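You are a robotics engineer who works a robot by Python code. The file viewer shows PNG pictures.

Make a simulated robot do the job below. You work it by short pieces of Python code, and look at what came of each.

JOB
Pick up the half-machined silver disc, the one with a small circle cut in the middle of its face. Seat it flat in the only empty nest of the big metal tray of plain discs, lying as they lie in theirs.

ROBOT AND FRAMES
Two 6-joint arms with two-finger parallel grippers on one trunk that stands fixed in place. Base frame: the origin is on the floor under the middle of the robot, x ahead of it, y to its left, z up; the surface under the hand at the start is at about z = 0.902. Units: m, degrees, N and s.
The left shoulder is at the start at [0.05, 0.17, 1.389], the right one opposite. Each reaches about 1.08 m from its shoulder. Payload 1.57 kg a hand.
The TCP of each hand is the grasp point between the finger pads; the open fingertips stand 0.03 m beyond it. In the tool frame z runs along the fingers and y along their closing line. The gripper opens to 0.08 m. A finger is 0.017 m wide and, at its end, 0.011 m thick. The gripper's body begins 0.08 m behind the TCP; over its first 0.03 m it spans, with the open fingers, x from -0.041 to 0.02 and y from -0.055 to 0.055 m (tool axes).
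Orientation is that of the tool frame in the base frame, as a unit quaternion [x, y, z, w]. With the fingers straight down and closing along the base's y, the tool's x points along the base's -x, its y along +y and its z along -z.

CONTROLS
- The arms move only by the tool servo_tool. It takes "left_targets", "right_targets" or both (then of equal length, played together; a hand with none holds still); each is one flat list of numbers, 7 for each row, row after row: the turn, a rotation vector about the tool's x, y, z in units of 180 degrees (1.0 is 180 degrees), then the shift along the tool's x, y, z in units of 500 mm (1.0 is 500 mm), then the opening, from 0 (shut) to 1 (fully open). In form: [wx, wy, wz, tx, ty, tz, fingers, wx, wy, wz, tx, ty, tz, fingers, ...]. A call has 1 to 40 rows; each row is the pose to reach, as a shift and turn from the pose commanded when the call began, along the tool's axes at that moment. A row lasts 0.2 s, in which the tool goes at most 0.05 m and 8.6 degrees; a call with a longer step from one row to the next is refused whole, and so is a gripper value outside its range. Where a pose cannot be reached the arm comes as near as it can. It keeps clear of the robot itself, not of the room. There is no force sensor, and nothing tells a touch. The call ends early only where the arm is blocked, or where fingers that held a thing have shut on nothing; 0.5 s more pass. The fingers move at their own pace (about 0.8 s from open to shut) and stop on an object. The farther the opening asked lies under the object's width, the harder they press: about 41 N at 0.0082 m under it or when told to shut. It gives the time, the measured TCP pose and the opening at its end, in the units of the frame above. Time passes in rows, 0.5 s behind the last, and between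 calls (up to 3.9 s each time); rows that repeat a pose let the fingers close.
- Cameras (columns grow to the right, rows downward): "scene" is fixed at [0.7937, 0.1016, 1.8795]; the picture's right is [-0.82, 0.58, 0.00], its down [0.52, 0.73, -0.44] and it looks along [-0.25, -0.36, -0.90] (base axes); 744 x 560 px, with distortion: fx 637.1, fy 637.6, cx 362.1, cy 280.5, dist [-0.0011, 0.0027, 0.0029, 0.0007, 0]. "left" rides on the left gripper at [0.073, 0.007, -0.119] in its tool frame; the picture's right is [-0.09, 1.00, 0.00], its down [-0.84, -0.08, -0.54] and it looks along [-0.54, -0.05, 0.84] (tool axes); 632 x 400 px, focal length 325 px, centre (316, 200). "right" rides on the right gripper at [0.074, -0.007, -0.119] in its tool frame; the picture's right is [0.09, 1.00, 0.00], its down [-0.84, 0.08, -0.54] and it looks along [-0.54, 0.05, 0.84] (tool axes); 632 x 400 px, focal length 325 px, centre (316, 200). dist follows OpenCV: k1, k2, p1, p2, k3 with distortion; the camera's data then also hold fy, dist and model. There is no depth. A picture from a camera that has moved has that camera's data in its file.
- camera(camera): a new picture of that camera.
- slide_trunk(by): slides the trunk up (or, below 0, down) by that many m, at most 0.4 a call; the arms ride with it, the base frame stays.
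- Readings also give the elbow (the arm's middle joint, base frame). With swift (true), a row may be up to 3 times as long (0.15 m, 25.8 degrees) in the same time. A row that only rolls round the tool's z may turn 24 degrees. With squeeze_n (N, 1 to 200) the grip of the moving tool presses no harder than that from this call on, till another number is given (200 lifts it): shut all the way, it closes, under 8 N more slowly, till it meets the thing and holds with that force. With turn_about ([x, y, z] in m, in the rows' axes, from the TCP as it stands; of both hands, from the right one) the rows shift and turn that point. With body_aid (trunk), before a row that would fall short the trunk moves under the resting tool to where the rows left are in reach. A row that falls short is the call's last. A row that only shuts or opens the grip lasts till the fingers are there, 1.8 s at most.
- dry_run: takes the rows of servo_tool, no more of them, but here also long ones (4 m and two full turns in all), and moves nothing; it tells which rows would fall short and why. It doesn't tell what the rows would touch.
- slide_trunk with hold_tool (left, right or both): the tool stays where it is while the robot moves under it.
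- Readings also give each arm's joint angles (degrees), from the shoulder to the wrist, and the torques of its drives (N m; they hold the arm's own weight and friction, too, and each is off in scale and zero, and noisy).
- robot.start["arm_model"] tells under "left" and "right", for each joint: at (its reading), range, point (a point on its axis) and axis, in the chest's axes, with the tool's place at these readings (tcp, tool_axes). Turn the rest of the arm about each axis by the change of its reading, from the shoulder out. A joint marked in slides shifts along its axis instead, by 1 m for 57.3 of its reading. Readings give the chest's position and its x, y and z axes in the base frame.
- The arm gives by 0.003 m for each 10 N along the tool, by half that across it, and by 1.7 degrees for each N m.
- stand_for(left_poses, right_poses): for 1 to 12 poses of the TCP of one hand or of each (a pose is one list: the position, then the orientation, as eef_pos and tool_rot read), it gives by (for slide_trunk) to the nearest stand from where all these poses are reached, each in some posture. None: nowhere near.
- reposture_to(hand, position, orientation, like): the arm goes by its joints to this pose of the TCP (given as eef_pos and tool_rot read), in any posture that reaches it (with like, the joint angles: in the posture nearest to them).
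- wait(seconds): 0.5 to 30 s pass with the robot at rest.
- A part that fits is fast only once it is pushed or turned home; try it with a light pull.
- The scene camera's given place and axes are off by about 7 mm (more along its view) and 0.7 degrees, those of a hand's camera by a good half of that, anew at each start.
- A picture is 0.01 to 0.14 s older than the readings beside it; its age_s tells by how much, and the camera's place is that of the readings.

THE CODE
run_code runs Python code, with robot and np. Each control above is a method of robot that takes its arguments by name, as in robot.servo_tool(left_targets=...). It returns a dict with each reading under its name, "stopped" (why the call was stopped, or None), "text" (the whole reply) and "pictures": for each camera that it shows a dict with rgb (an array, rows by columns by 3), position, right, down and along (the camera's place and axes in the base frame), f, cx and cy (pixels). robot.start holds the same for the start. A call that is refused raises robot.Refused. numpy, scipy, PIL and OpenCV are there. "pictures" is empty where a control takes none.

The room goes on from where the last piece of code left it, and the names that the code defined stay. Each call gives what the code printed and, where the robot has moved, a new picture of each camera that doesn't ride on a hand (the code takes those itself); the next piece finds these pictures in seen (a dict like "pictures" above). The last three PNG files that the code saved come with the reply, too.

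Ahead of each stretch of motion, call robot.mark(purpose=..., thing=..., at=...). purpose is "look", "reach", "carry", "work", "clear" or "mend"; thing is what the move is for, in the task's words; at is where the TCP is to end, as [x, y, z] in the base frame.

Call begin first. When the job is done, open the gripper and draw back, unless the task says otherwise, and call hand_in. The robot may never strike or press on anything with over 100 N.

Request:
begin()

```text
The code runs in /workdir/runs/start0.
clock: 0.0
left_eef_pos: [0.7943, 0.1691, 1.1685]
left_tool_rot: [0.0, 1.0, 0.001, 0.001]
left_width: 0.0799
left_joint angles: [0.0, 0.0, 9.8, 9.8, 0.0, -89.9, 0.0]
left_joint torques: [0.16, -0.06, -0.06, -0.35, 0.01, -0.01, -0.04]
left_elbow: [0.6932, 0.1684, 1.3896]
right_eef_pos: [0.4898, -0.5679, 1.1679]
right_tool_rot: [0.0, 1.0, 0.0, -0.001]
right_width: 0.0798
right_joint angles: [42.1, 0.0, 5.5, 5.5, 0.0, -90.0, -42.1]
right_joint torques: [0.01, 0.05, 0.2, 0.28, -0.03, -0.02, 0.0]
right_elbow: [0.4138, -0.5007, 1.3902]
trunk travel left (down, up): [-0.894, 0.076]
chest position: [0.0023, -0.0017, 1.3896]
chest axes: [[1.0, 0.0, -0.0014], [0.0, 1.0, 0.0006], [0.0014, -0.0006, 1.0]]
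at 0 s; pictures: scene
```

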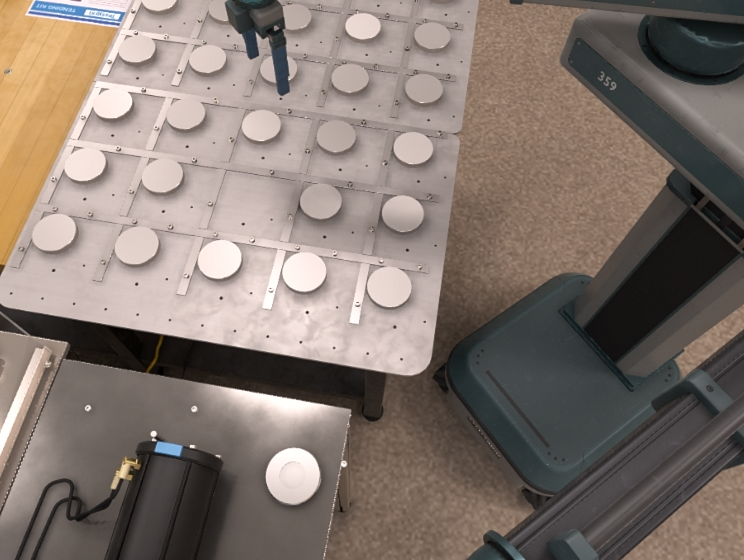

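```python
from PIL import Image
import cv2
print(robot.start.keys())
print(robot.start['arm_model'])
P={}
for c in ['scene','left','right']:
    r=robot.camera(camera=c)
    p=r['pictures'][c]; P[c]=p
    print(c,{k:v for k,v in p.items() if k!='rgb'})
    im=Image.fromarray(p['rgb']); im=im.resize((im.width*2,im.height*2),Image.LANCZOS); im.save(c+'0.png')
```

```text
dict_keys(['stopped', 'text', 'clock', 'left_eef_pos', 'left_tool_rot', 'left_width', 'left_joint angles', 'left_joint torques', 'left_elbow', 'right_eef_pos', 'right_tool_rot', 'right_width', 'right_joint angles', 'right_joint torques', 'right_elbow', 'trunk travel left (down, up)', 'chest position', 'chest axes', 'pictures', 'arm_model'])
{'left': {'at': [-0.01, 0.0, 9.79, 9.79, -0.04, -89.92, 0.02], 'range': [[-107.0, 107.0], [0.0, 0.0], [0.0, 14.0], [0.0, 14.0], [-164.0, 164.0], [-115.0, 115.0], [-172.0, 172.0]], 'point': [[0.0483, 0.1708, -0.1093], [0.0481, 0.1708, 0.0007], [0.499, 0.1708, 0.0013], [0.6899, 0.1708, 0.0016], [0.6899, 0.1708, 0.0016], [0.7899, 0.1708, 0.0017], [0.7901, 0.1708, -0.0633]], 'axis': [[-0.0014, 0.0006, 1.0], [0.0, 0.0, 0.0], [1.0, -0.0001, 0.0014], [1.0, -0.0001, 0.0014], [-1.0, 0.0001, -0.0014], [-0.0001, -1.0, 0.0], [-0.0027, 0.0, 1.0]], 'slides': [False, False, True, True, False, False, False], 'tcp': [0.7905, 0.1708, -0.2183], 'tool_axes': [[-1.0, -0.0002, -0.0027], [-0.0003, 1.0, 0.0], [0.0027, 0.0, -1.0]]}, 'right': {'at': [42.12, 0.01, 5.48, 5.48, 0.01, -89.99, -42.12], 'range': [[-107.0, 107.0], [0.0, 0.0], [0.0, 14.0], [0.0, 14.0], [-164.0, 164.0], [-115.0, 115.0], [-172.0, 172.0]], 'point': [[0.0483, -0.1692, -0.1091], [0.0481, -0.1692, 0.0009], [0.3267, -0.4211, 0.0014], [0.4124, -0.4986, 0.0016], [0.4124, -0.4986, 0.0016], [0.4866, -0.5656, 0.0017], [0.4867, -0.5657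, -0.0633]], 'axis': [[0.0014, -0.0006, -1.0], [0.0, 0.0, 0.0], [0.7418, -0.6707, 0.0014], [0.7418, -0.6707, 0.0014], [0.7418, -0.6707, 0.0014], [-0.6707, -0.7418, -0.0006], [0.0017, -0.0007, -1.0]], 'slides': [False, False, True, True, False, False, False], 'tcp': [0.487, -0.5658, -0.2183], 'tool_axes': [[-1.0, 0.0, -0.0017], [0.0, 1.0, -0.0007], [0.0017, -0.0007, -1.0]]}}
scene {'position': array([0.7937, 0.1016, 1.8795]), 'right': array([-0.8152,  0.5792,  0.    ]), 'down': array([ 0.5206,  0.7327, -0.4383]), 'along': array([-0.2539, -0.3573, -0.8988]), 'f': 637.1, 'cx': 362.1, 'cy': 280.5, 'fy': 637.6, 'dist': array([-0.0011,  0.0027,  0.0029,  0.0007,  0.    ]), 'model': 'radial', 'age_s': 0.061}
left {'position': array([0.7212, 0.1748, 1.2861]), 'right': array([9.100e-02, 9.959e-01, 3.000e-04]), 'down': array([ 0.837 , -0.0767,  0.5418]), 'along': array([ 0.5396, -0.049 , -0.8405]), 'f': 324.9, 'cx': 316.0, 'cy': 200.0, 'age_s': 0.017}
right {'position': array([ 0.4162, -0.5731,  1.2867]), 'right': array([-9.180e-02,  9.957e-01, -2.000e-04]), 'down': array([0.8375, 0.0773, 0.541 ]), 'along': array([ 0.5387,  0.0496, -0.841 ]), 'f': 324.9, 'cx': 316.0, 'cy': 200.0, 'age_s': 0.03}
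at 0 s; pictures: scene0.png, left0.png, right0.png
```

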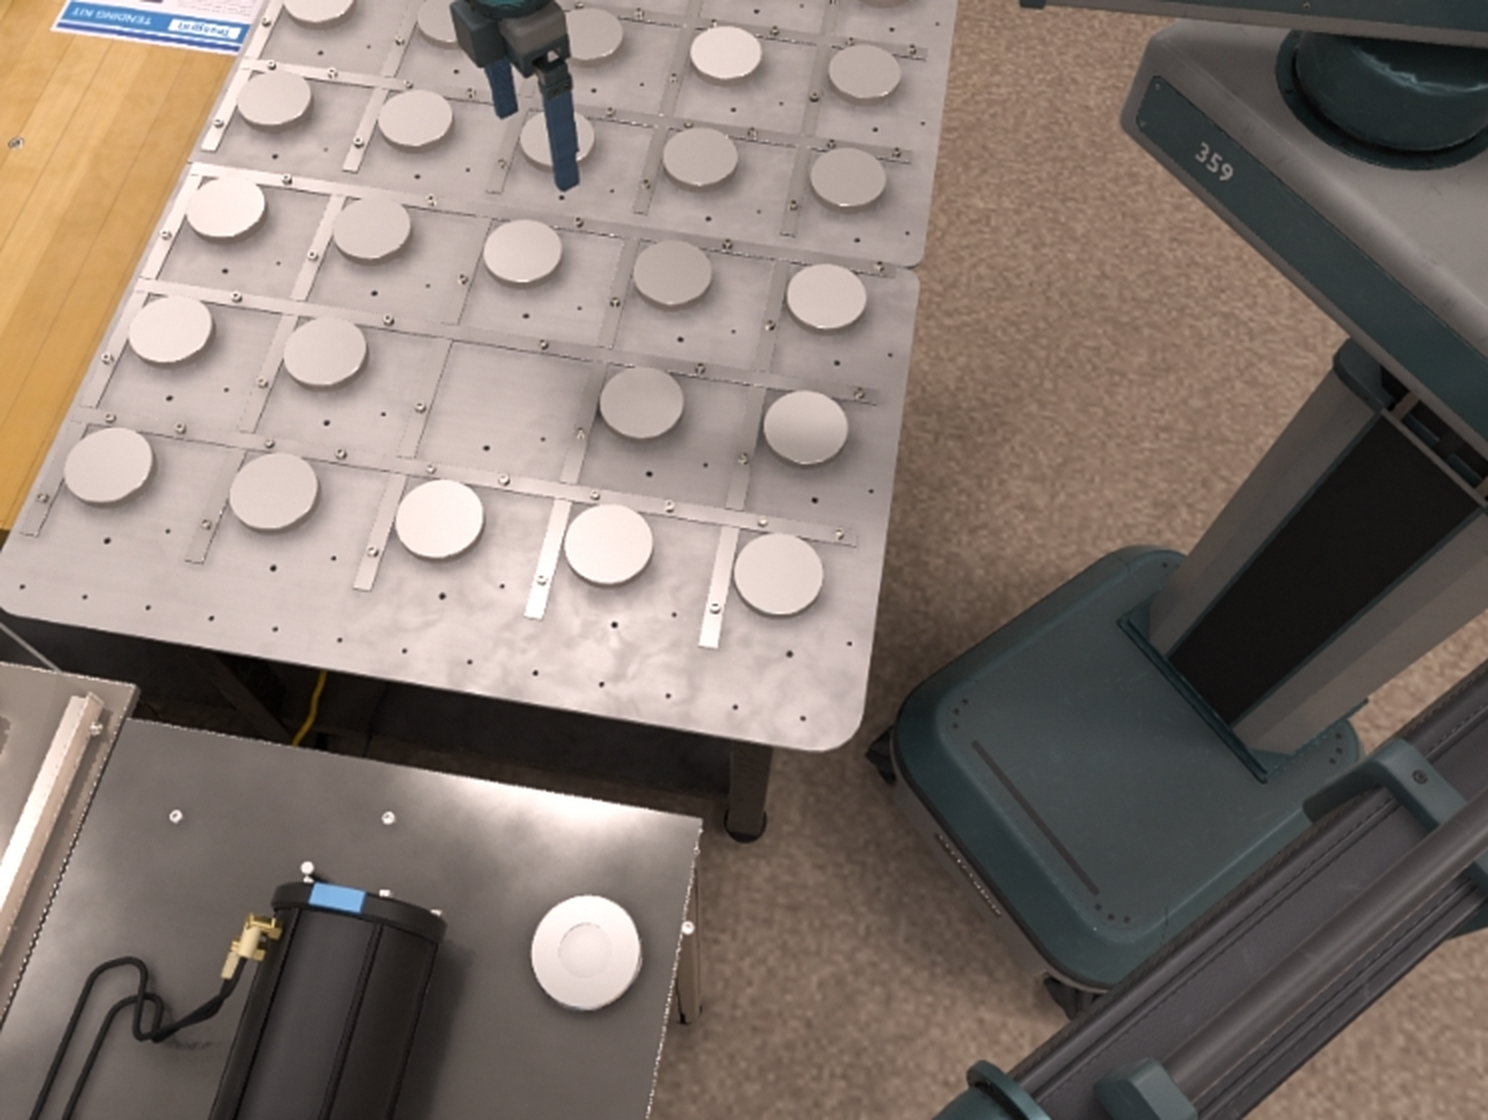

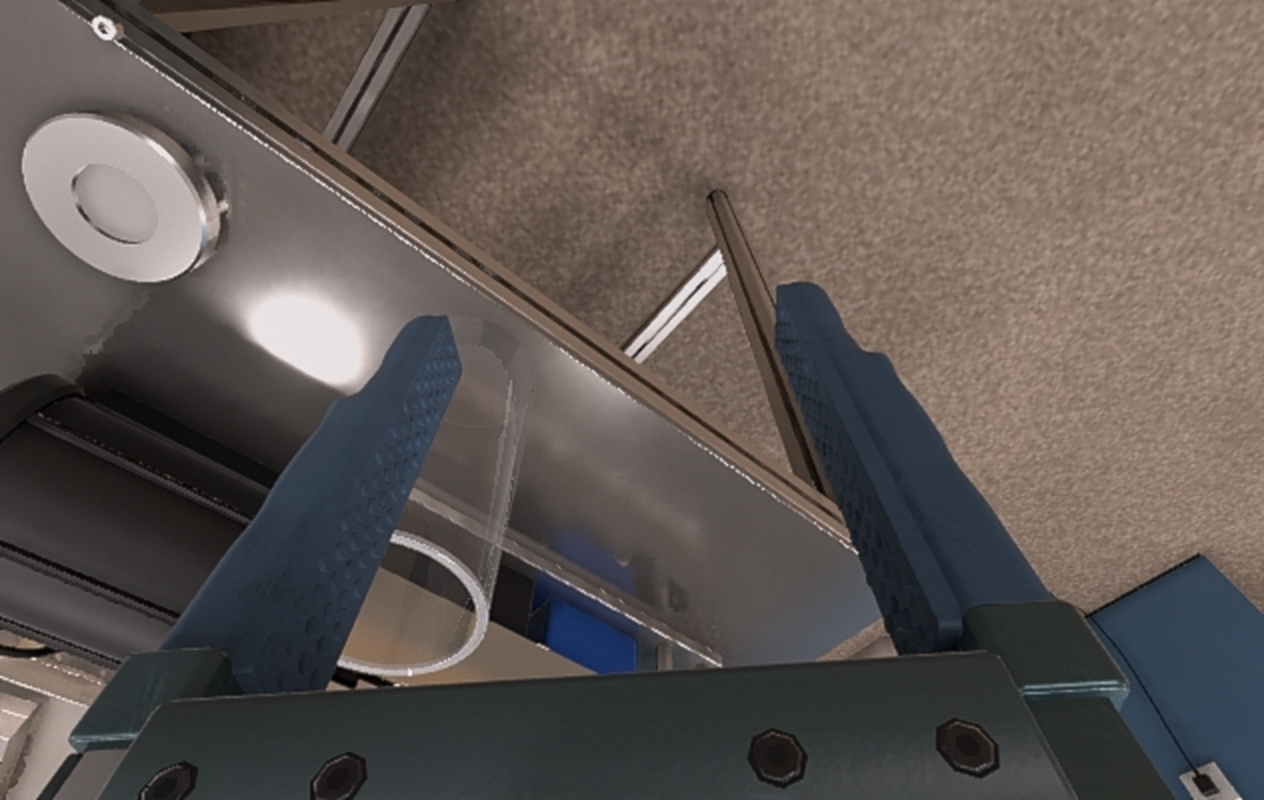

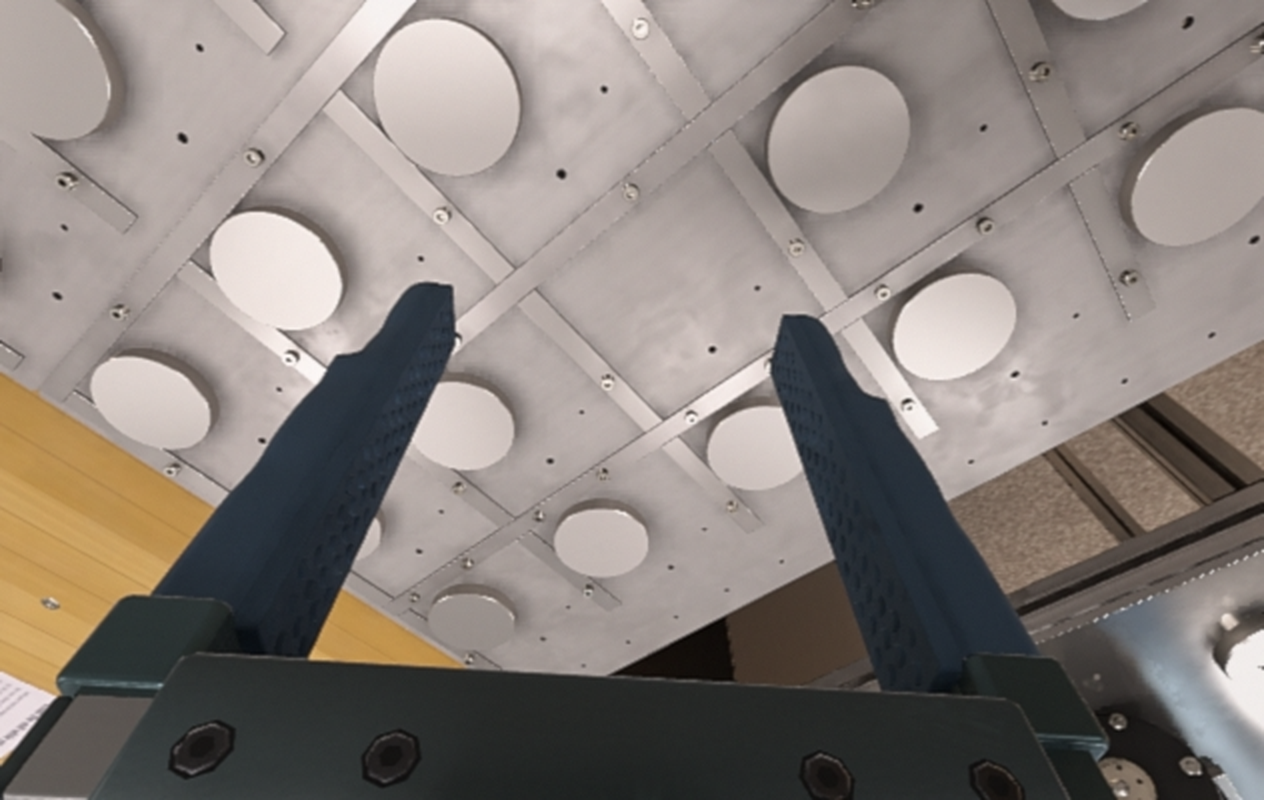

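```python
from scipy.spatial.transform import Rotation as R
from scipy.optimize import least_squares
def ray(p,u,v):
    fx=p['f']; fy=p.get('fy',fx)
    if 'dist' in p:
        K=np.array([[fx,0,p['cx']],[0,fy,p['cy']],[0,0,1]])
        x,y=cv2.undistortPoints(np.array([[[u,v]]],float),K,np.array(p['dist'],float))[0,0]
    else:
        x=(u-p['cx'])/fx; y=(v-p['cy'])/fy
    d=np.array(p['along'])+x*np.array(p['right'])+y*np.array(p['down'])
    return np.array(p['position']),d/np.linalg.norm(d)
def onz(p,u,v,z):
    o,d=ray(p,u,v); return o+d*(z-o[2])/d[2]
def proj(p,X):
    X=np.atleast_2d(X)-np.array(p['position'])
    c=np.stack([X@p['right'],X@p['down'],X@p['along']],1)
    fx=p['f']; fy=p.get('fy',fx)
    K=np.array([[fx,0,p['cx']],[0,fy,p['cy']],[0,0,1]])
    return cv2.projectPoints(c,np.zeros(3),np.zeros(3),K,np.array(p.get('dist',np.zeros(5)),float))[0][:,0]
def tri(obs):
    A=np.zeros((3,3));b=np.zeros(3);rs=[]
    for p,u,v in obs:
        o,d=ray(p,u,v);M=np.eye(3)-np.outer(d,d);A+=M;b+=M@o;rs.append((o,M))
    X=np.linalg.solve(A,b)
    return X,[np.linalg.norm(M@(X-o)) for o,M in rs]
def crop(p,box,s,name):
    im=Image.fromarray(p['rgb']).crop(box); im=im.resize((im.width*s,im.height*s),Image.BICUBIC); im.save(name)
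S,L,Rr=P['scene'],P['left'],P['right']
print('disc',tri([(S,292.5,476),(L,57,100)]))
for a,b in [((486,448),(712,349)),((420,407),(607,381)),((543,344),(630,191)),((580,434),(796,246)),((649,474),(918,208)),((526,315),(561,174)),((642,401),(839,138)),((522,250),(447,97))]:
    print(tri([(S,a[0]/2-.25,a[1]/2-.25),(Rr,b[0]/2-.25,b[1]/2-.25)]))
crop(S,(240,430,360,530),8,'a.png'); crop(L,(0,30,150,160),7,'b.png'); crop(S,(120,90,380,310),5,'c.png')
```

```text
disc (array([ 0.78631203, -0.06948566,  0.98449292]), [np.float64(0.002595055378587877), np.float64(0.0025950553785876315)])
(array([ 0.62262716, -0.50244307,  0.89722824]), [np.float64(0.003750172724768337), np.float64(0.0037501727247683933)])
(array([ 0.65089567, -0.57156189,  0.90223227]), [np.float64(0.0031875598624148574), np.float64(0.003187559862415079)])
(array([ 0.52176398, -0.56743039,  0.90027596]), [np.float64(0.003827238446914565), np.float64(0.0038272384469145698)])
(array([ 0.54591339, -0.46355424,  0.9014964 ]), [np.float64(0.0046167465412413075), np.float64(0.004616746541241331)])
(array([ 0.51727253, -0.3953742 ,  0.89853501]), [np.float64(0.00462261863911661), np.float64(0.004622618639116711)])
(array([ 0.51649405, -0.60830135,  0.89598665]), [np.float64(0.0034776837035005734), np.float64(0.00347768370350053)])
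(array([ 0.48212717, -0.45639473,  0.90899842]), [np.float64(0.005564585274432848), np.float64(0.005564585274432616)])
(array([ 0.48054886, -0.67121559,  0.90263506]), [np.float64(0.004336776673178833), np.float64(0.0043367766731789706)])
at 0 s; pictures: a.png, b.png, c.png
```

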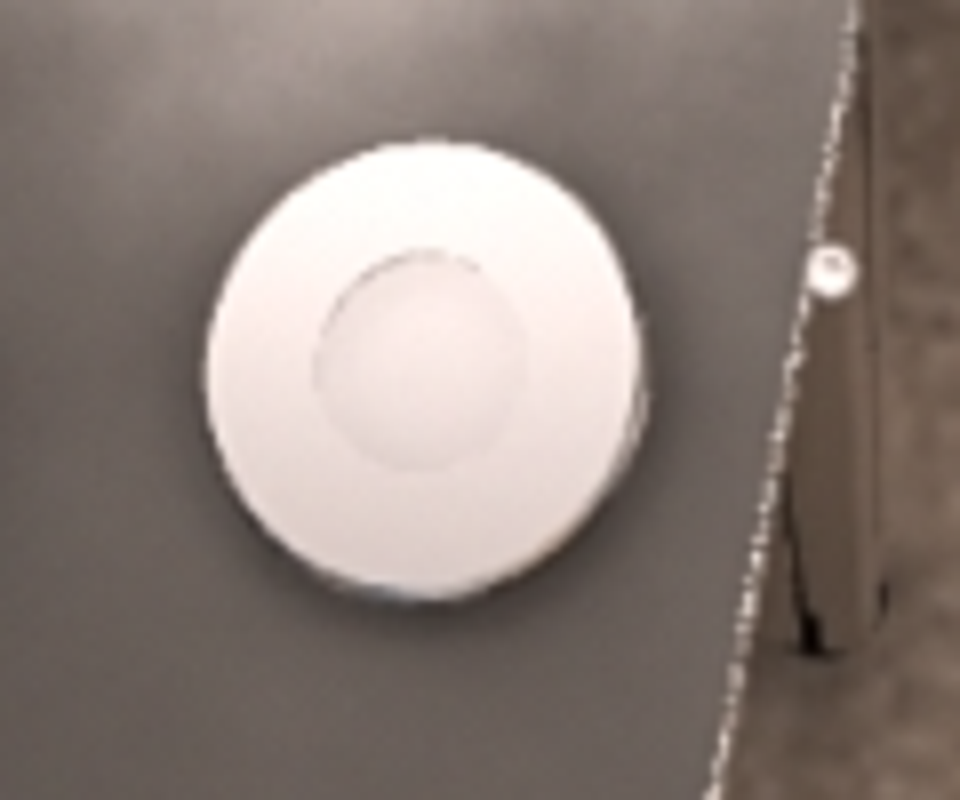

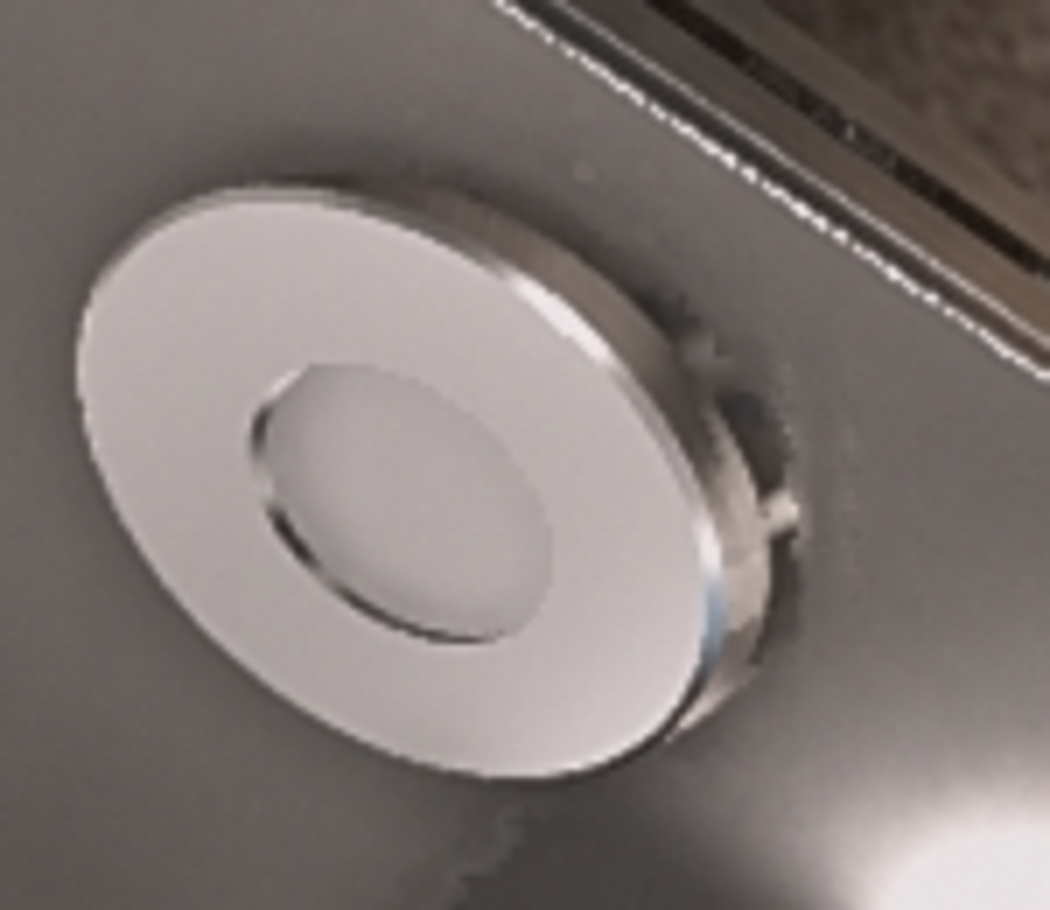

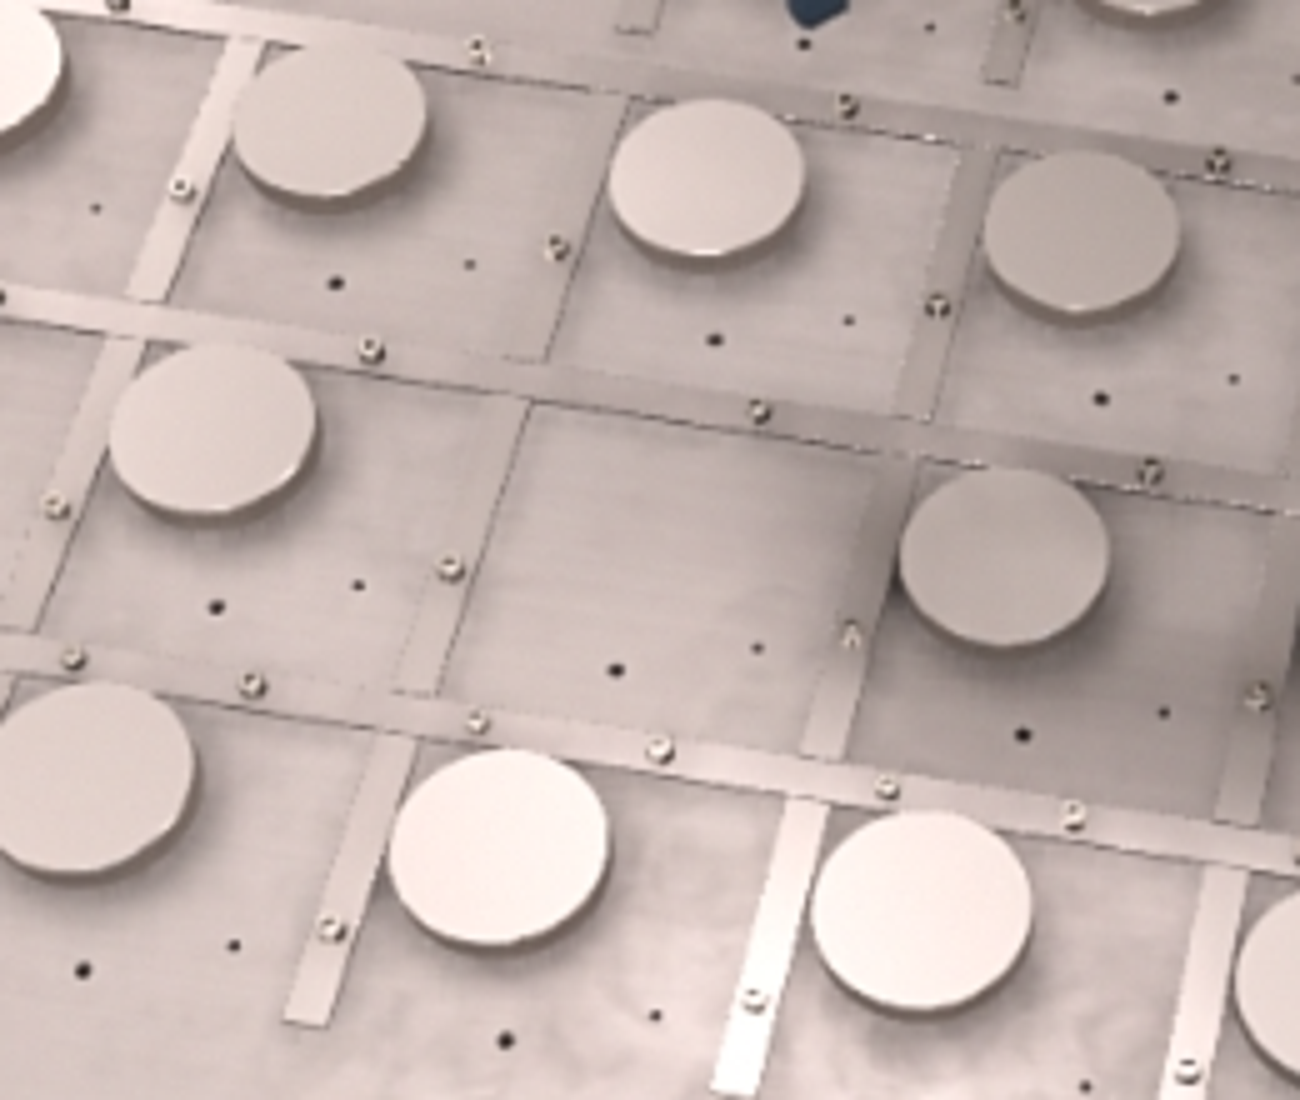

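```python
for uv in [(351,410),(325,559),(65,360)]: print('side table',onz(S,*uv,0.973))
for uv in [(52,14),(250,148),(425,275)]: print('side table L',onz(L,*uv,0.973))
for uv in [(222,460),(205,559),(137,447)]: print('cyl',onz(S,*uv,1.03))
st=robot.start
def rows(hand,cur_p,cur_q,poses):
    R0=R.from_quat(cur_q); out=[]
    for p,q,g in poses:
        w=(R0.inv()*R.from_quat(q)).as_rotvec()/np.pi
        t=R0.inv().apply(np.array(p)-np.array(cur_p))/0.5
        out+=list(w)+list(t)+[g]
    return [float(x) for x in out]
Q=[0,1,0,0]
for z in [1.168,1.15,1.13,1.10,1.05]:
    r=robot.dry_run(right_targets=rows('right',st['right_eef_pos'],st['right_tool_rot'],[([0.786,-0.069,z],Q,1)]))
    print(z,r['text'])
print(robot.stand_for(right_poses=[[0.786,-0.069,1.008,0,1,0,0]])['text'])
print(robot.stand_for(right_poses=[[0.786,-0.069,1.008,0,1,0,0],[0.786,-0.069,1.05,0,1,0,0]])['text'])
r=robot.dry_run(right_targets=rows('right',st['right_eef_pos'],st['right_tool_rot'],[([0.786,-0.069,1.06],Q,1)]),left_targets=rows('left',st['left_eef_pos'],st['left_tool_rot'],[([0.75,0.2,1.06],Q,1)]))
print(r['text'])
crop(Rr,(170,0,470,250),4,'a.png'); crop(Rr,(90,80,270,220),7,'b.png')
```

```text
side table [ 0.67059114 -0.09924999  0.973     ]
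side table [0.81046161 0.04157881 0.973     ]
side table [ 0.97531832 -0.40877108  0.973     ]
side table L [ 0.71752421 -0.04673022  0.973     ]
side table L [0.85192449 0.09408987 0.973     ]
side table L [1.05531511 0.291844   0.973     ]
cyl [ 0.85306263 -0.1301799   1.03      ]
cyl [ 0.92889186 -0.03958761  1.03      ]
cyl [ 0.93586364 -0.20961816  1.03      ]
1.168 every row is in reach
1.15 right hand would fall short: row 1 (row 1: the arm can't take that pose from this posture; short by 0.473 m and 0.0 degrees; no clear posture reaches the last pose from here; with body_aid the robot looks for a place from which the rows are in reach)
1.13 right hand would fall short: row 1 (row 1: the arm can't take that pose from this posture; short by 0.532 m and 0.0 degrees; no clear posture reaches the last pose from here; with body_aid the robot looks for a place from which the rows are in reach)
1.1 right hand would fall short: row 1 (row 1: the arm can't take that pose from this posture; short by 0.56 m and 0.0 degrees; no clear posture reaches the last pose from here; with body_aid the robot looks for a place from which the rows are in reach)
1.05 right hand would fall short: row 1 (row 1: the arm can't take that pose from this posture; short by 0.58 m and 0.0 degrees; no clear posture reaches the last pose from here; with body_aid the robot looks for a place from which the rows are in reach)
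by: None
by: None
left hand would fall short: row 1 (row 1: the arm can't take that pose from this posture; short by 0.121 m and 0.0 degrees; no clear posture reaches the last pose from here; with body_aid the robot looks for a place from which the rows are in reach)
right hand would fall short: row 1 (row 1: the arm can't take that pose from this posture; short by 0.578 m and 0.0 degrees; no clear posture reaches the last pose from here; with body_aid the robot looks for a place from which the rows are in reach)
at 0 s; pictures: scene, a.png, b.png
```

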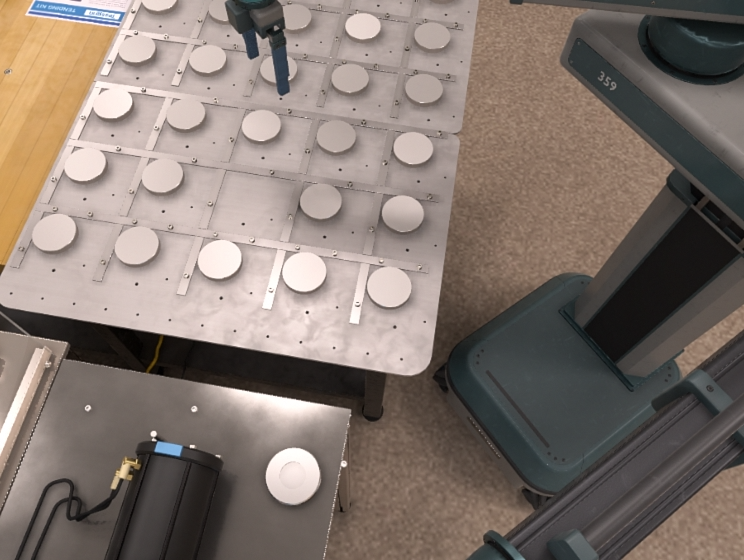

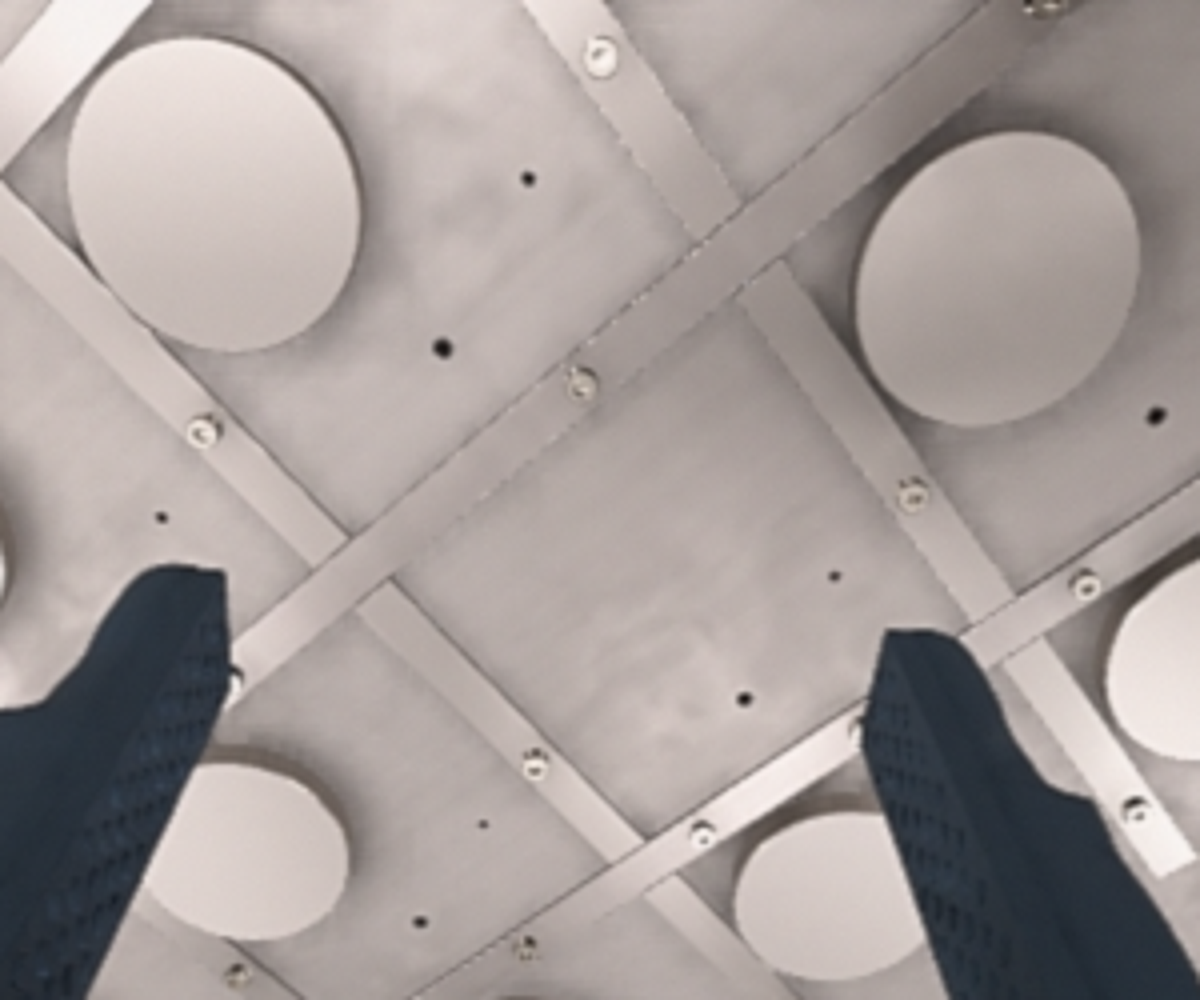

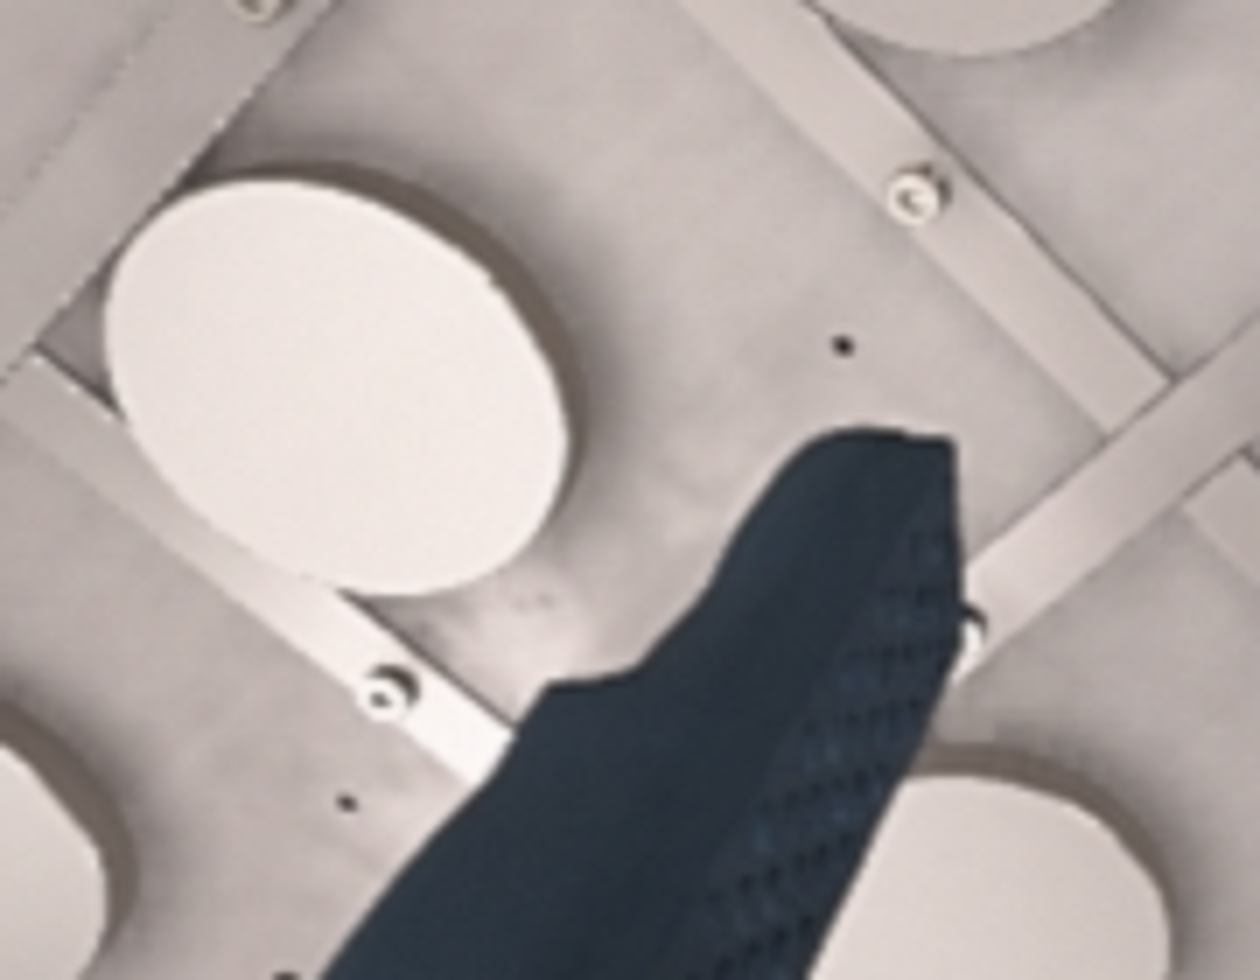

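```python
from scipy.ndimage import map_coordinates, gaussian_filter1d
from PIL import ImageDraw
def circ(c,r,th): return np.stack([c[0]+r*np.cos(th),c[1]+r*np.sin(th),np.full_like(th,c[2])],1)
def edges(p,c,r,th,w=3,sign=-1):
    g=p['rgb'].astype(float).mean(2)
    a=proj(p,circ(c,r,th)); t=proj(p,circ(c,r,th+1e-3))-a; t/=np.linalg.norm(t,axis=1)[:,None]
    n=np.stack([t[:,1],-t[:,0]],1); cc=proj(p,np.array(c))[0]
    n*=np.sign(((a-cc)*n).sum(1))[:,None]
    s=np.arange(-w,w+.01,0.1); out=[];st=[]
    for ai,ni in zip(a,n):
        q=ai+s[:,None]*ni
        v=map_coordinates(g,[q[:,1],q[:,0]],order=1,mode='nearest')
        d=gaussian_filter1d(v,5,order=1,mode='nearest')*10
        d=np.abs(d) if sign==0 else d*sign
        k=np.argmax(d); out.append(q[k]); st.append(d[k])
    return np.array(out),np.array(st)
def backz(p,uv,z): return np.array([onz(p,u,v,z) for u,v in uv])
def fitc(p,c,r,th=np.linspace(0,2*np.pi,120,endpoint=False),ws=(5,3,2),sign=-1,mn=5):
    c=np.array(c,float)
    for w in ws:
        e,s=edges(p,c,r,th,w,sign); e=e[s>mn]
        X=backz(p,e,c[2])
        f=least_squares(lambda q:np.hypot(X[:,0]-q[0],X[:,1]-q[1])-q[2],[c[0],c[1],r],loss='cauchy',f_scale=0.0004)
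        c[:2]=f.x[:2]; r=f.x[2]
    return c,r,np.median(np.abs(f.fun)),e
def show(p,box,s,name,curves=[],pts=[]):
    im=Image.fromarray(p['rgb']).crop(box); im=im.resize((im.width*s,im.height*s),Image.BICUBIC); d=ImageDraw.Draw(im)
    cols=['red','lime','cyan','yellow','magenta','orange']
    for i,X in enumerate(curves):
        q=(proj(p,X)+0.5-np.array(box[:2]))*s; d.line([tuple(x) for x in q],fill=cols[i%6],width=1)
    for q in pts:
        q=(np.array(q)+0.5-np.array(box[:2]))*s; d.ellipse([q[0]-1,q[1]-1,q[0]+1,q[1]+1],fill='blue')
    im.save(name)
np.set_printoptions(precision=4,suppress=True)
for z in [0.975,0.985,0.995]:
    print('S',fitc(S,onz(S,292.5,476,z),0.037)[:3]); print('L',fitc(L,onz(L,58,101,z),0.037)[:3])
for z in [0.914]:
    for uv in [(223.5,48.5),(419.5,69),(138,135),(477,163),(300,270)]:
        print('R',fitc(Rr,onz(Rr,*uv,z),0.037,sign=0)[:3])
    for uv in [(261,125),(321,200.5),(186,113.5),(304,271.5),(136,245),(162,175),(219.5,259)]:
        print('S',fitc(S,onz(S,*uv,z),0.037,sign=0,ws=(3,2))[:3])
p0=np.array(st['right_eef_pos'])
for dz in [-0.002,-0.004,-0.008,0.004,0.008]:
    print(dz,robot.dry_run(right_targets=rows('right',p0,st['right_tool_rot'],[(p0+[0,0,dz],st['right_tool_rot'],1)]))['text'])
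for z in [1.068,1.018,1.008,0.998,0.968]:
    print(z,robot.stand_for(right_poses=[[0.786,-0.069,z,0,1,0,0]])['text'])
print('tube',onz(L,238,185,0.973))
```

```text
S (array([ 0.788 , -0.0718,  0.975 ]), np.float64(0.037173713776641394), np.float64(0.00020317846853753346))
L (array([ 0.7872, -0.078 ,  0.975 ]), np.float64(0.04011861969015692), np.float64(0.0003197851923052303))
S (array([ 0.788 , -0.0699,  0.985 ]), np.float64(0.03676489278768013), np.float64(0.00023120446063376252))
L (array([ 0.7856, -0.0711,  0.985 ]), np.float64(0.03784522334768129), np.float64(0.0001685458529211946))
S (array([ 0.7881, -0.068 ,  0.995 ]), np.float64(0.036356975769423525), np.float64(0.00022907164874787223))
L (array([ 0.783 , -0.0617,  0.995 ]), np.float64(0.037528824339758064), np.float64(0.00029983855697433143))
R (array([ 0.4776, -0.6657,  0.914 ]), np.float64(0.037736677373412346), np.float64(0.00013332939019673057))
R (array([ 0.4792, -0.4553,  0.914 ]), np.float64(0.03781663309115837), np.float64(9.186499538158671e-05))
R (array([ 0.5836, -0.7746,  0.914 ]), np.float64(0.0378737957899154), np.float64(0.00021298154217393866))
R (array([ 0.5822, -0.3527,  0.914 ]), np.float64(0.03769358796102131), np.float64(0.00014433198858765026))
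R (array([ 0.792 , -0.5637,  0.914 ]), np.float64(0.03762795460888935), np.float64(0.00023210120013909125))
S (array([ 0.4867, -0.6658,  0.914 ]), np.float64(0.037417990758723985), np.float64(0.00029099314364190026))
S (array([ 0.4894, -0.456 ,  0.914 ]), np.float64(0.03749614309465576), np.float64(0.00027557742850405076))
S (array([ 0.5914, -0.7755,  0.914 ]), np.float64(0.037668628861457505), np.float64(0.0005460966203637285))
S (array([ 0.5914, -0.3541,  0.914 ]), np.float64(0.037320683375060164), np.float64(0.00026191032884227694))
S (array([ 0.8002, -0.566 ,  0.914 ]), np.float64(0.03750971652158972), np.float64(0.0003502502796839911))
S (array([ 0.6957, -0.6715,  0.914 ]), np.float64(0.03747168198799786), np.float64(0.0002606300349005976))
S (array([ 0.6964, -0.4585,  0.914 ]), np.float64(0.03743766828657364), np.float64(0.0002949303159189669))
-0.002 every row is in reach
-0.004 right hand would fall short: row 1 (row 1: the arm can't take that pose from this posture; short by 0.004 m and 0.0 degrees; no clear posture reaches the last pose from here; with body_aid the robot looks for a place from which the rows are in reach)
-0.008 right hand would fall short: row 1 (row 1: the arm can't take that pose from this posture; short by 0.008 m and 0.0 degrees; no clear posture reaches the last pose from here; with body_aid the robot looks for a place from which the rows are in reach)
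0.004 right hand would fall short: row 1 (row 1: the arm can't take that pose from this posture; short by 0.004 m and 0.0 degrees; no clear posture reaches the last pose from here; with body_aid the robot looks for a place from which the rows are in reach)
0.008 right hand would fall short: row 1 (row 1: the arm can't take that pose from this posture; short by 0.008 m and 0.0 degrees; no clear posture reaches the last pose from here; it does with the tool turned by [-15.0, 0.0, 0.0] degrees about the base axes; with body_aid the robot looks for a place from which the rows are in reach)
1.068 by: -0.1
1.018 by: None
1.008 by: None
0.998 by: None
0.968 by: -0.2
tube [0.8945 0.0719 0.973 ]
at 0 s; pictures: scene
```

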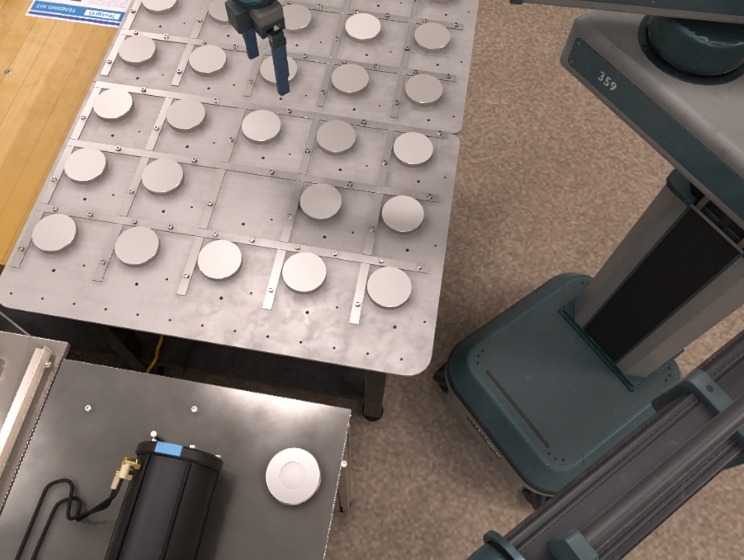

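```python
def smooth(n):
    t=np.arange(1,n+1)/n; return 3*t**2-2*t**3
def state(r): 
    return {k:r[k] for k in ['clock','right_eef_pos','right_tool_rot','right_width','right_joint angles','right_joint torques','chest position','left_eef_pos','stopped']}
LOG=[(st,Rr)]
def snap(name=None,s=2):
    r=robot.camera(camera='right'); p=r['pictures']['right']; LOG.append((cur,p))
    if name: crop(p,(0,0,632,400),s,name)
    return p
tgt=np.array([0.786,-0.070,p0[2]])
rw=rows('right',p0,Q,[(p0+(tgt-p0)*s,Q,1) for s in smooth(18)])
print(robot.dry_run(right_targets=rw)['text'])
robot.mark(purpose='reach',thing='half-machined silver disc',at=[0.786,-0.070,1.007])
cur=robot.servo_tool(right_targets=rw); print(cur['text'])
p1=snap('a.png')
print({k:v for k,v in p1.items() if k!='rgb'})
```

```text
right hand would fall short: row 16 (row 16: the arm can't take that pose from this posture; short by 0.013 m and 0.0 degrees; another posture of the arm reaches the last pose; with body_aid the robot looks for a place from which the rows are in reach)
clock: 2.0
left_eef_pos: [0.7945, 0.1691, 1.1684]
left_tool_rot: [0.0, 1.0, 0.001, 0.0]
left_width: 0.0799
left_joint angles: [0.0, 0.0, 9.8, 9.8, -0.1, -90.0, 0.0]
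left_joint torques: [0.69, -0.05, -0.14, 0.16, 0.0, -0.04, -0.03]
left_elbow: [0.6932, 0.1684, 1.3896]
right_eef_pos: [0.5816, -0.4071, 1.166]
right_tool_rot: [0.0, 1.0, 0.0, -0.001]
right_width: 0.0798
right_joint angles: [24.1, 0.0, 5.2, 5.2, 0.0, -90.0, -24.1]
right_joint torques: [0.47, -0.01, 0.21, 0.29, 0.11, 0.0, -0.06]
right_elbow: [0.4875, -0.365, 1.389]
right hand out of reach, approached as far as the arm can: row 7 (row 7: the arm can't take that pose from this posture; short by 0.011 m and 0.0 degrees)
right joints allow a turn about the tool's z of: [190.0, -140.0]
trunk travel left (down, up): [-0.894, 0.076]
chest position: [0.0024, -0.0016, 1.3896]
chest axes: [[1.0, 0.0, -0.0014], [0.0, 1.0, 0.0005], [0.0014, -0.0005, 1.0]]
{'position': array([ 0.5074, -0.4141,  1.2867]), 'right': array([-0.093 ,  0.9956,  0.0011]), 'down': array([0.8387, 0.0778, 0.5389]), 'along': array([ 0.5365,  0.0511, -0.8423]), 'f': 324.9, 'cx': 316.0, 'cy': 200.0, 'age_s': 0.012}
at 2 s; pictures: scene, a.png
```

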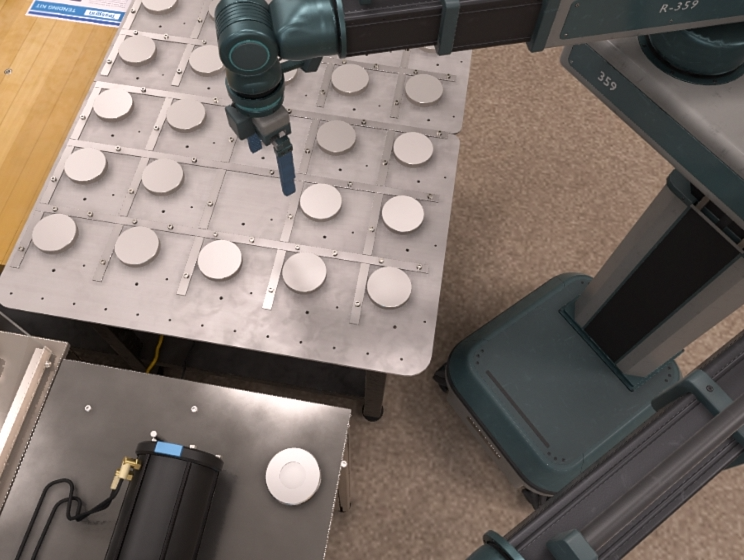

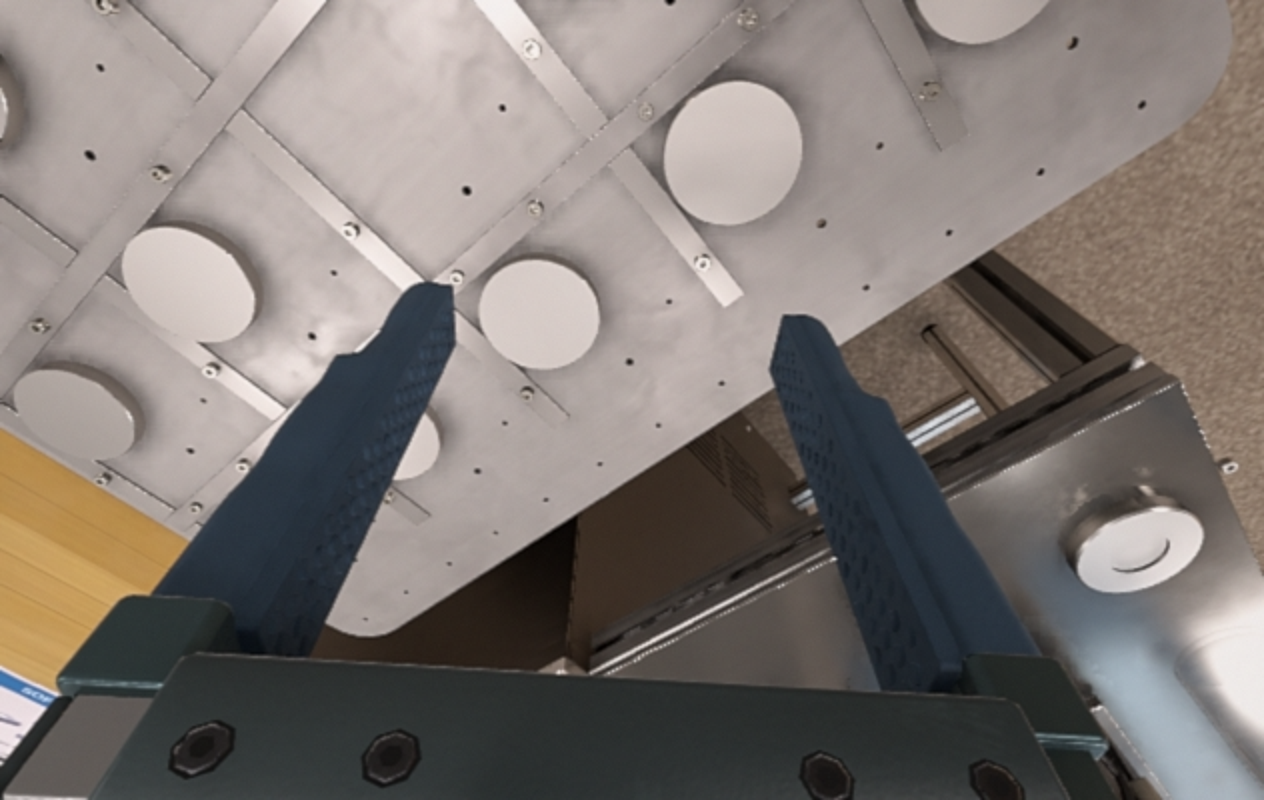

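```python
def ok(rw):
    t=robot.dry_run(right_targets=rw)['text']; return t.startswith('every'),t
def line(d,ss,g=1,w=(0,0,0)):
    out=[]
    for s in ss: out+=[w[0]*s/180,w[1]*s/180,w[2]*s/180,-d[0]*s*2,d[1]*s*2,-d[2]*s*2,g]
    return [float(x) for x in out]
d=np.array([0.786-0.5816,-0.070+0.4071,0])
for dz in np.arange(-0.004,0.0041,0.001):
    a=ok(line([0,0,dz],[1]))[0]
    b=ok(line(d+[0,0,dz],[1]))[0]
    c=ok(line(d+[0,0,dz],smooth(13)))
    e=ok(line(d+[0,0,dz],smooth(20)))
    print(round(dz,4),a,b,c[1][:125],'|',e[1][:125])
r=robot.camera(camera='right'); print(r['text'], r.keys())
```

```text
-0.004 False False right hand would fall short: row 3, 4, 5, 6, 7, 8, 9, 10, 11, 12, 13 (row 3: the arm can't take that pose from this posture;  | right hand would fall short: row 4, 5, 6, 7, 8, 9, 10, 11, 12, 13, 14, 15, 17, 18, 19, 20 (row 4: the arm can't take that pos
-0.003 False False right hand would fall short: row 3, 4, 5, 6, 7, 8, 9, 10, 11, 12, 13 (row 3: the arm can't take that pose from this posture;  | right hand would fall short: row 4, 5, 6, 7, 8, 9, 10, 11, 12, 13, 15, 17, 18, 19, 20 (row 4: the arm can't take that pose fr
-0.002 True False right hand would fall short: row 3, 4, 5, 6, 7, 8, 9, 10, 11, 12, 13 (row 3: the arm can't take that pose from this posture;  | right hand would fall short: row 4, 5, 6, 7, 8, 9, 10, 11, 12, 13, 17, 18, 19, 20 (row 4: the arm can't take that pose from t
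-0.001 True False right hand would fall short: row 4, 5, 6, 7, 8, 9, 10, 11, 12, 13 (row 4: the arm can't take that pose from this posture; sho | right hand would fall short: row 4, 5, 6, 7, 8, 9, 10, 11, 12, 13, 20 (row 4: the arm can't take that pose from this posture;
0.0 True False right hand would fall short: row 4, 5, 6, 7, 8, 9, 10, 11, 12, 13 (row 4: the arm can't take that pose from this posture; sho | right hand would fall short: row 5, 6, 7, 8, 9, 10, 11, 12 (row 5: the arm can't take that pose from this posture; short by 0
0.001 True False right hand would fall short: row 5, 6, 7, 8, 9, 10, 11 (row 5: the arm can't take that pose from this posture; short by 0.042 | right hand would fall short: row 5, 6, 7, 8, 9, 10, 11 (row 5: the arm can't take that pose from this posture; short by 0.021
0.002 True False right hand would fall short: row 5, 6, 7, 9 (row 5: the arm can't take that pose from this posture; short by 0.031 m and 0.0  | right hand would fall short: row 5, 6, 7, 9 (row 5: the arm can't take that pose from this posture; short by 0.021 m and 0.0 
0.003 True True right hand would fall short: row 5, 6 (row 5: the arm can't take that pose from this posture; short by 0.031 m and 0.0 degree | right hand would fall short: row 5, 6, 7, 9 (row 5: the arm can't take that pose from this posture; short by 0.021 m and 0.0 
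0.004 False True right hand would fall short: row 5, 6 (row 5: the arm can't take that pose from this posture; short by 0.021 m and 0.0 degree | right hand would fall short: row 5, 6, 7, 16, 17, 18, 19 (row 5: the arm can't take that pose from this posture; short by 0.0
taken dict_keys(['stopped', 'text', 'taken', 'pictures'])
at 2 s; pictures: scene
```

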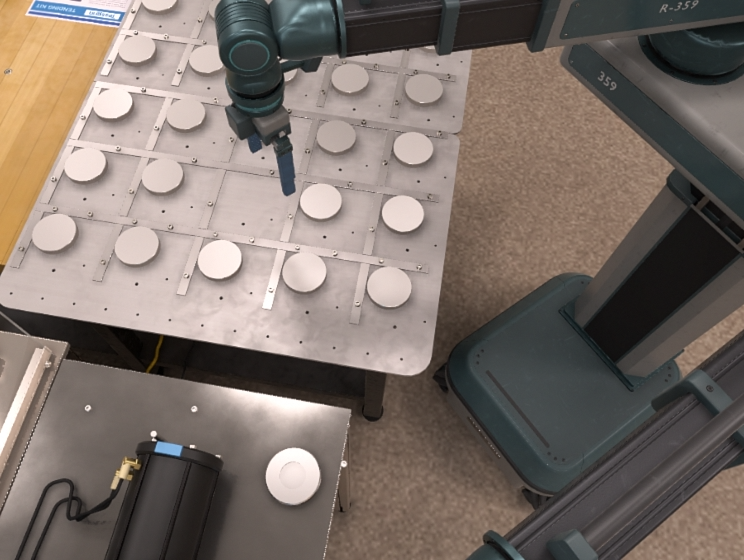

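```python
import time
def window(dx,dy,zs=np.arange(-0.003,0.0061,0.00025)):
    good=[z for z in zs if ok(line([dx,dy,z],[1]))[0]]
    return (round(min(good),5),round(max(good),5),len(good)) if good else None
t0=time.time()
for dxy in [(0.02,0),(-0.02,0),(0,0.02),(0.15,0),(0,0.15),(0,-0.15),(0.05,0.08),(0.1,0.17),(0.15,0.25),(0.2044,0.337)]:
    print(dxy,window(*dxy),round(time.time()-t0))
```

```text
(0.02, 0) (np.float64(-0.002), np.float64(0.00275), 20) 8
(-0.02, 0) (np.float64(-0.002), np.float64(0.00275), 20) 15
(0, 0.02) (np.float64(-0.002), np.float64(0.00275), 20) 22
(0.15, 0) (np.float64(0.0), np.float64(0.00475), 20) 33
(0, 0.15) (np.float64(0.0), np.float64(0.00475), 20) 43
(0, -0.15) (np.float64(0.0), np.float64(0.00475), 20) 54
(0.05, 0.08) (np.float64(-0.002), np.float64(0.00275), 20) 61
(0.1, 0.17) (np.float64(0.0), np.float64(0.00475), 20) 70
(0.15, 0.25) (np.float64(0.00225), np.float64(0.006), 16) 81
(0.2044, 0.337) (np.float64(0.003), np.float64(0.00575), 12) 94
at 2 s; pictures: scene
```

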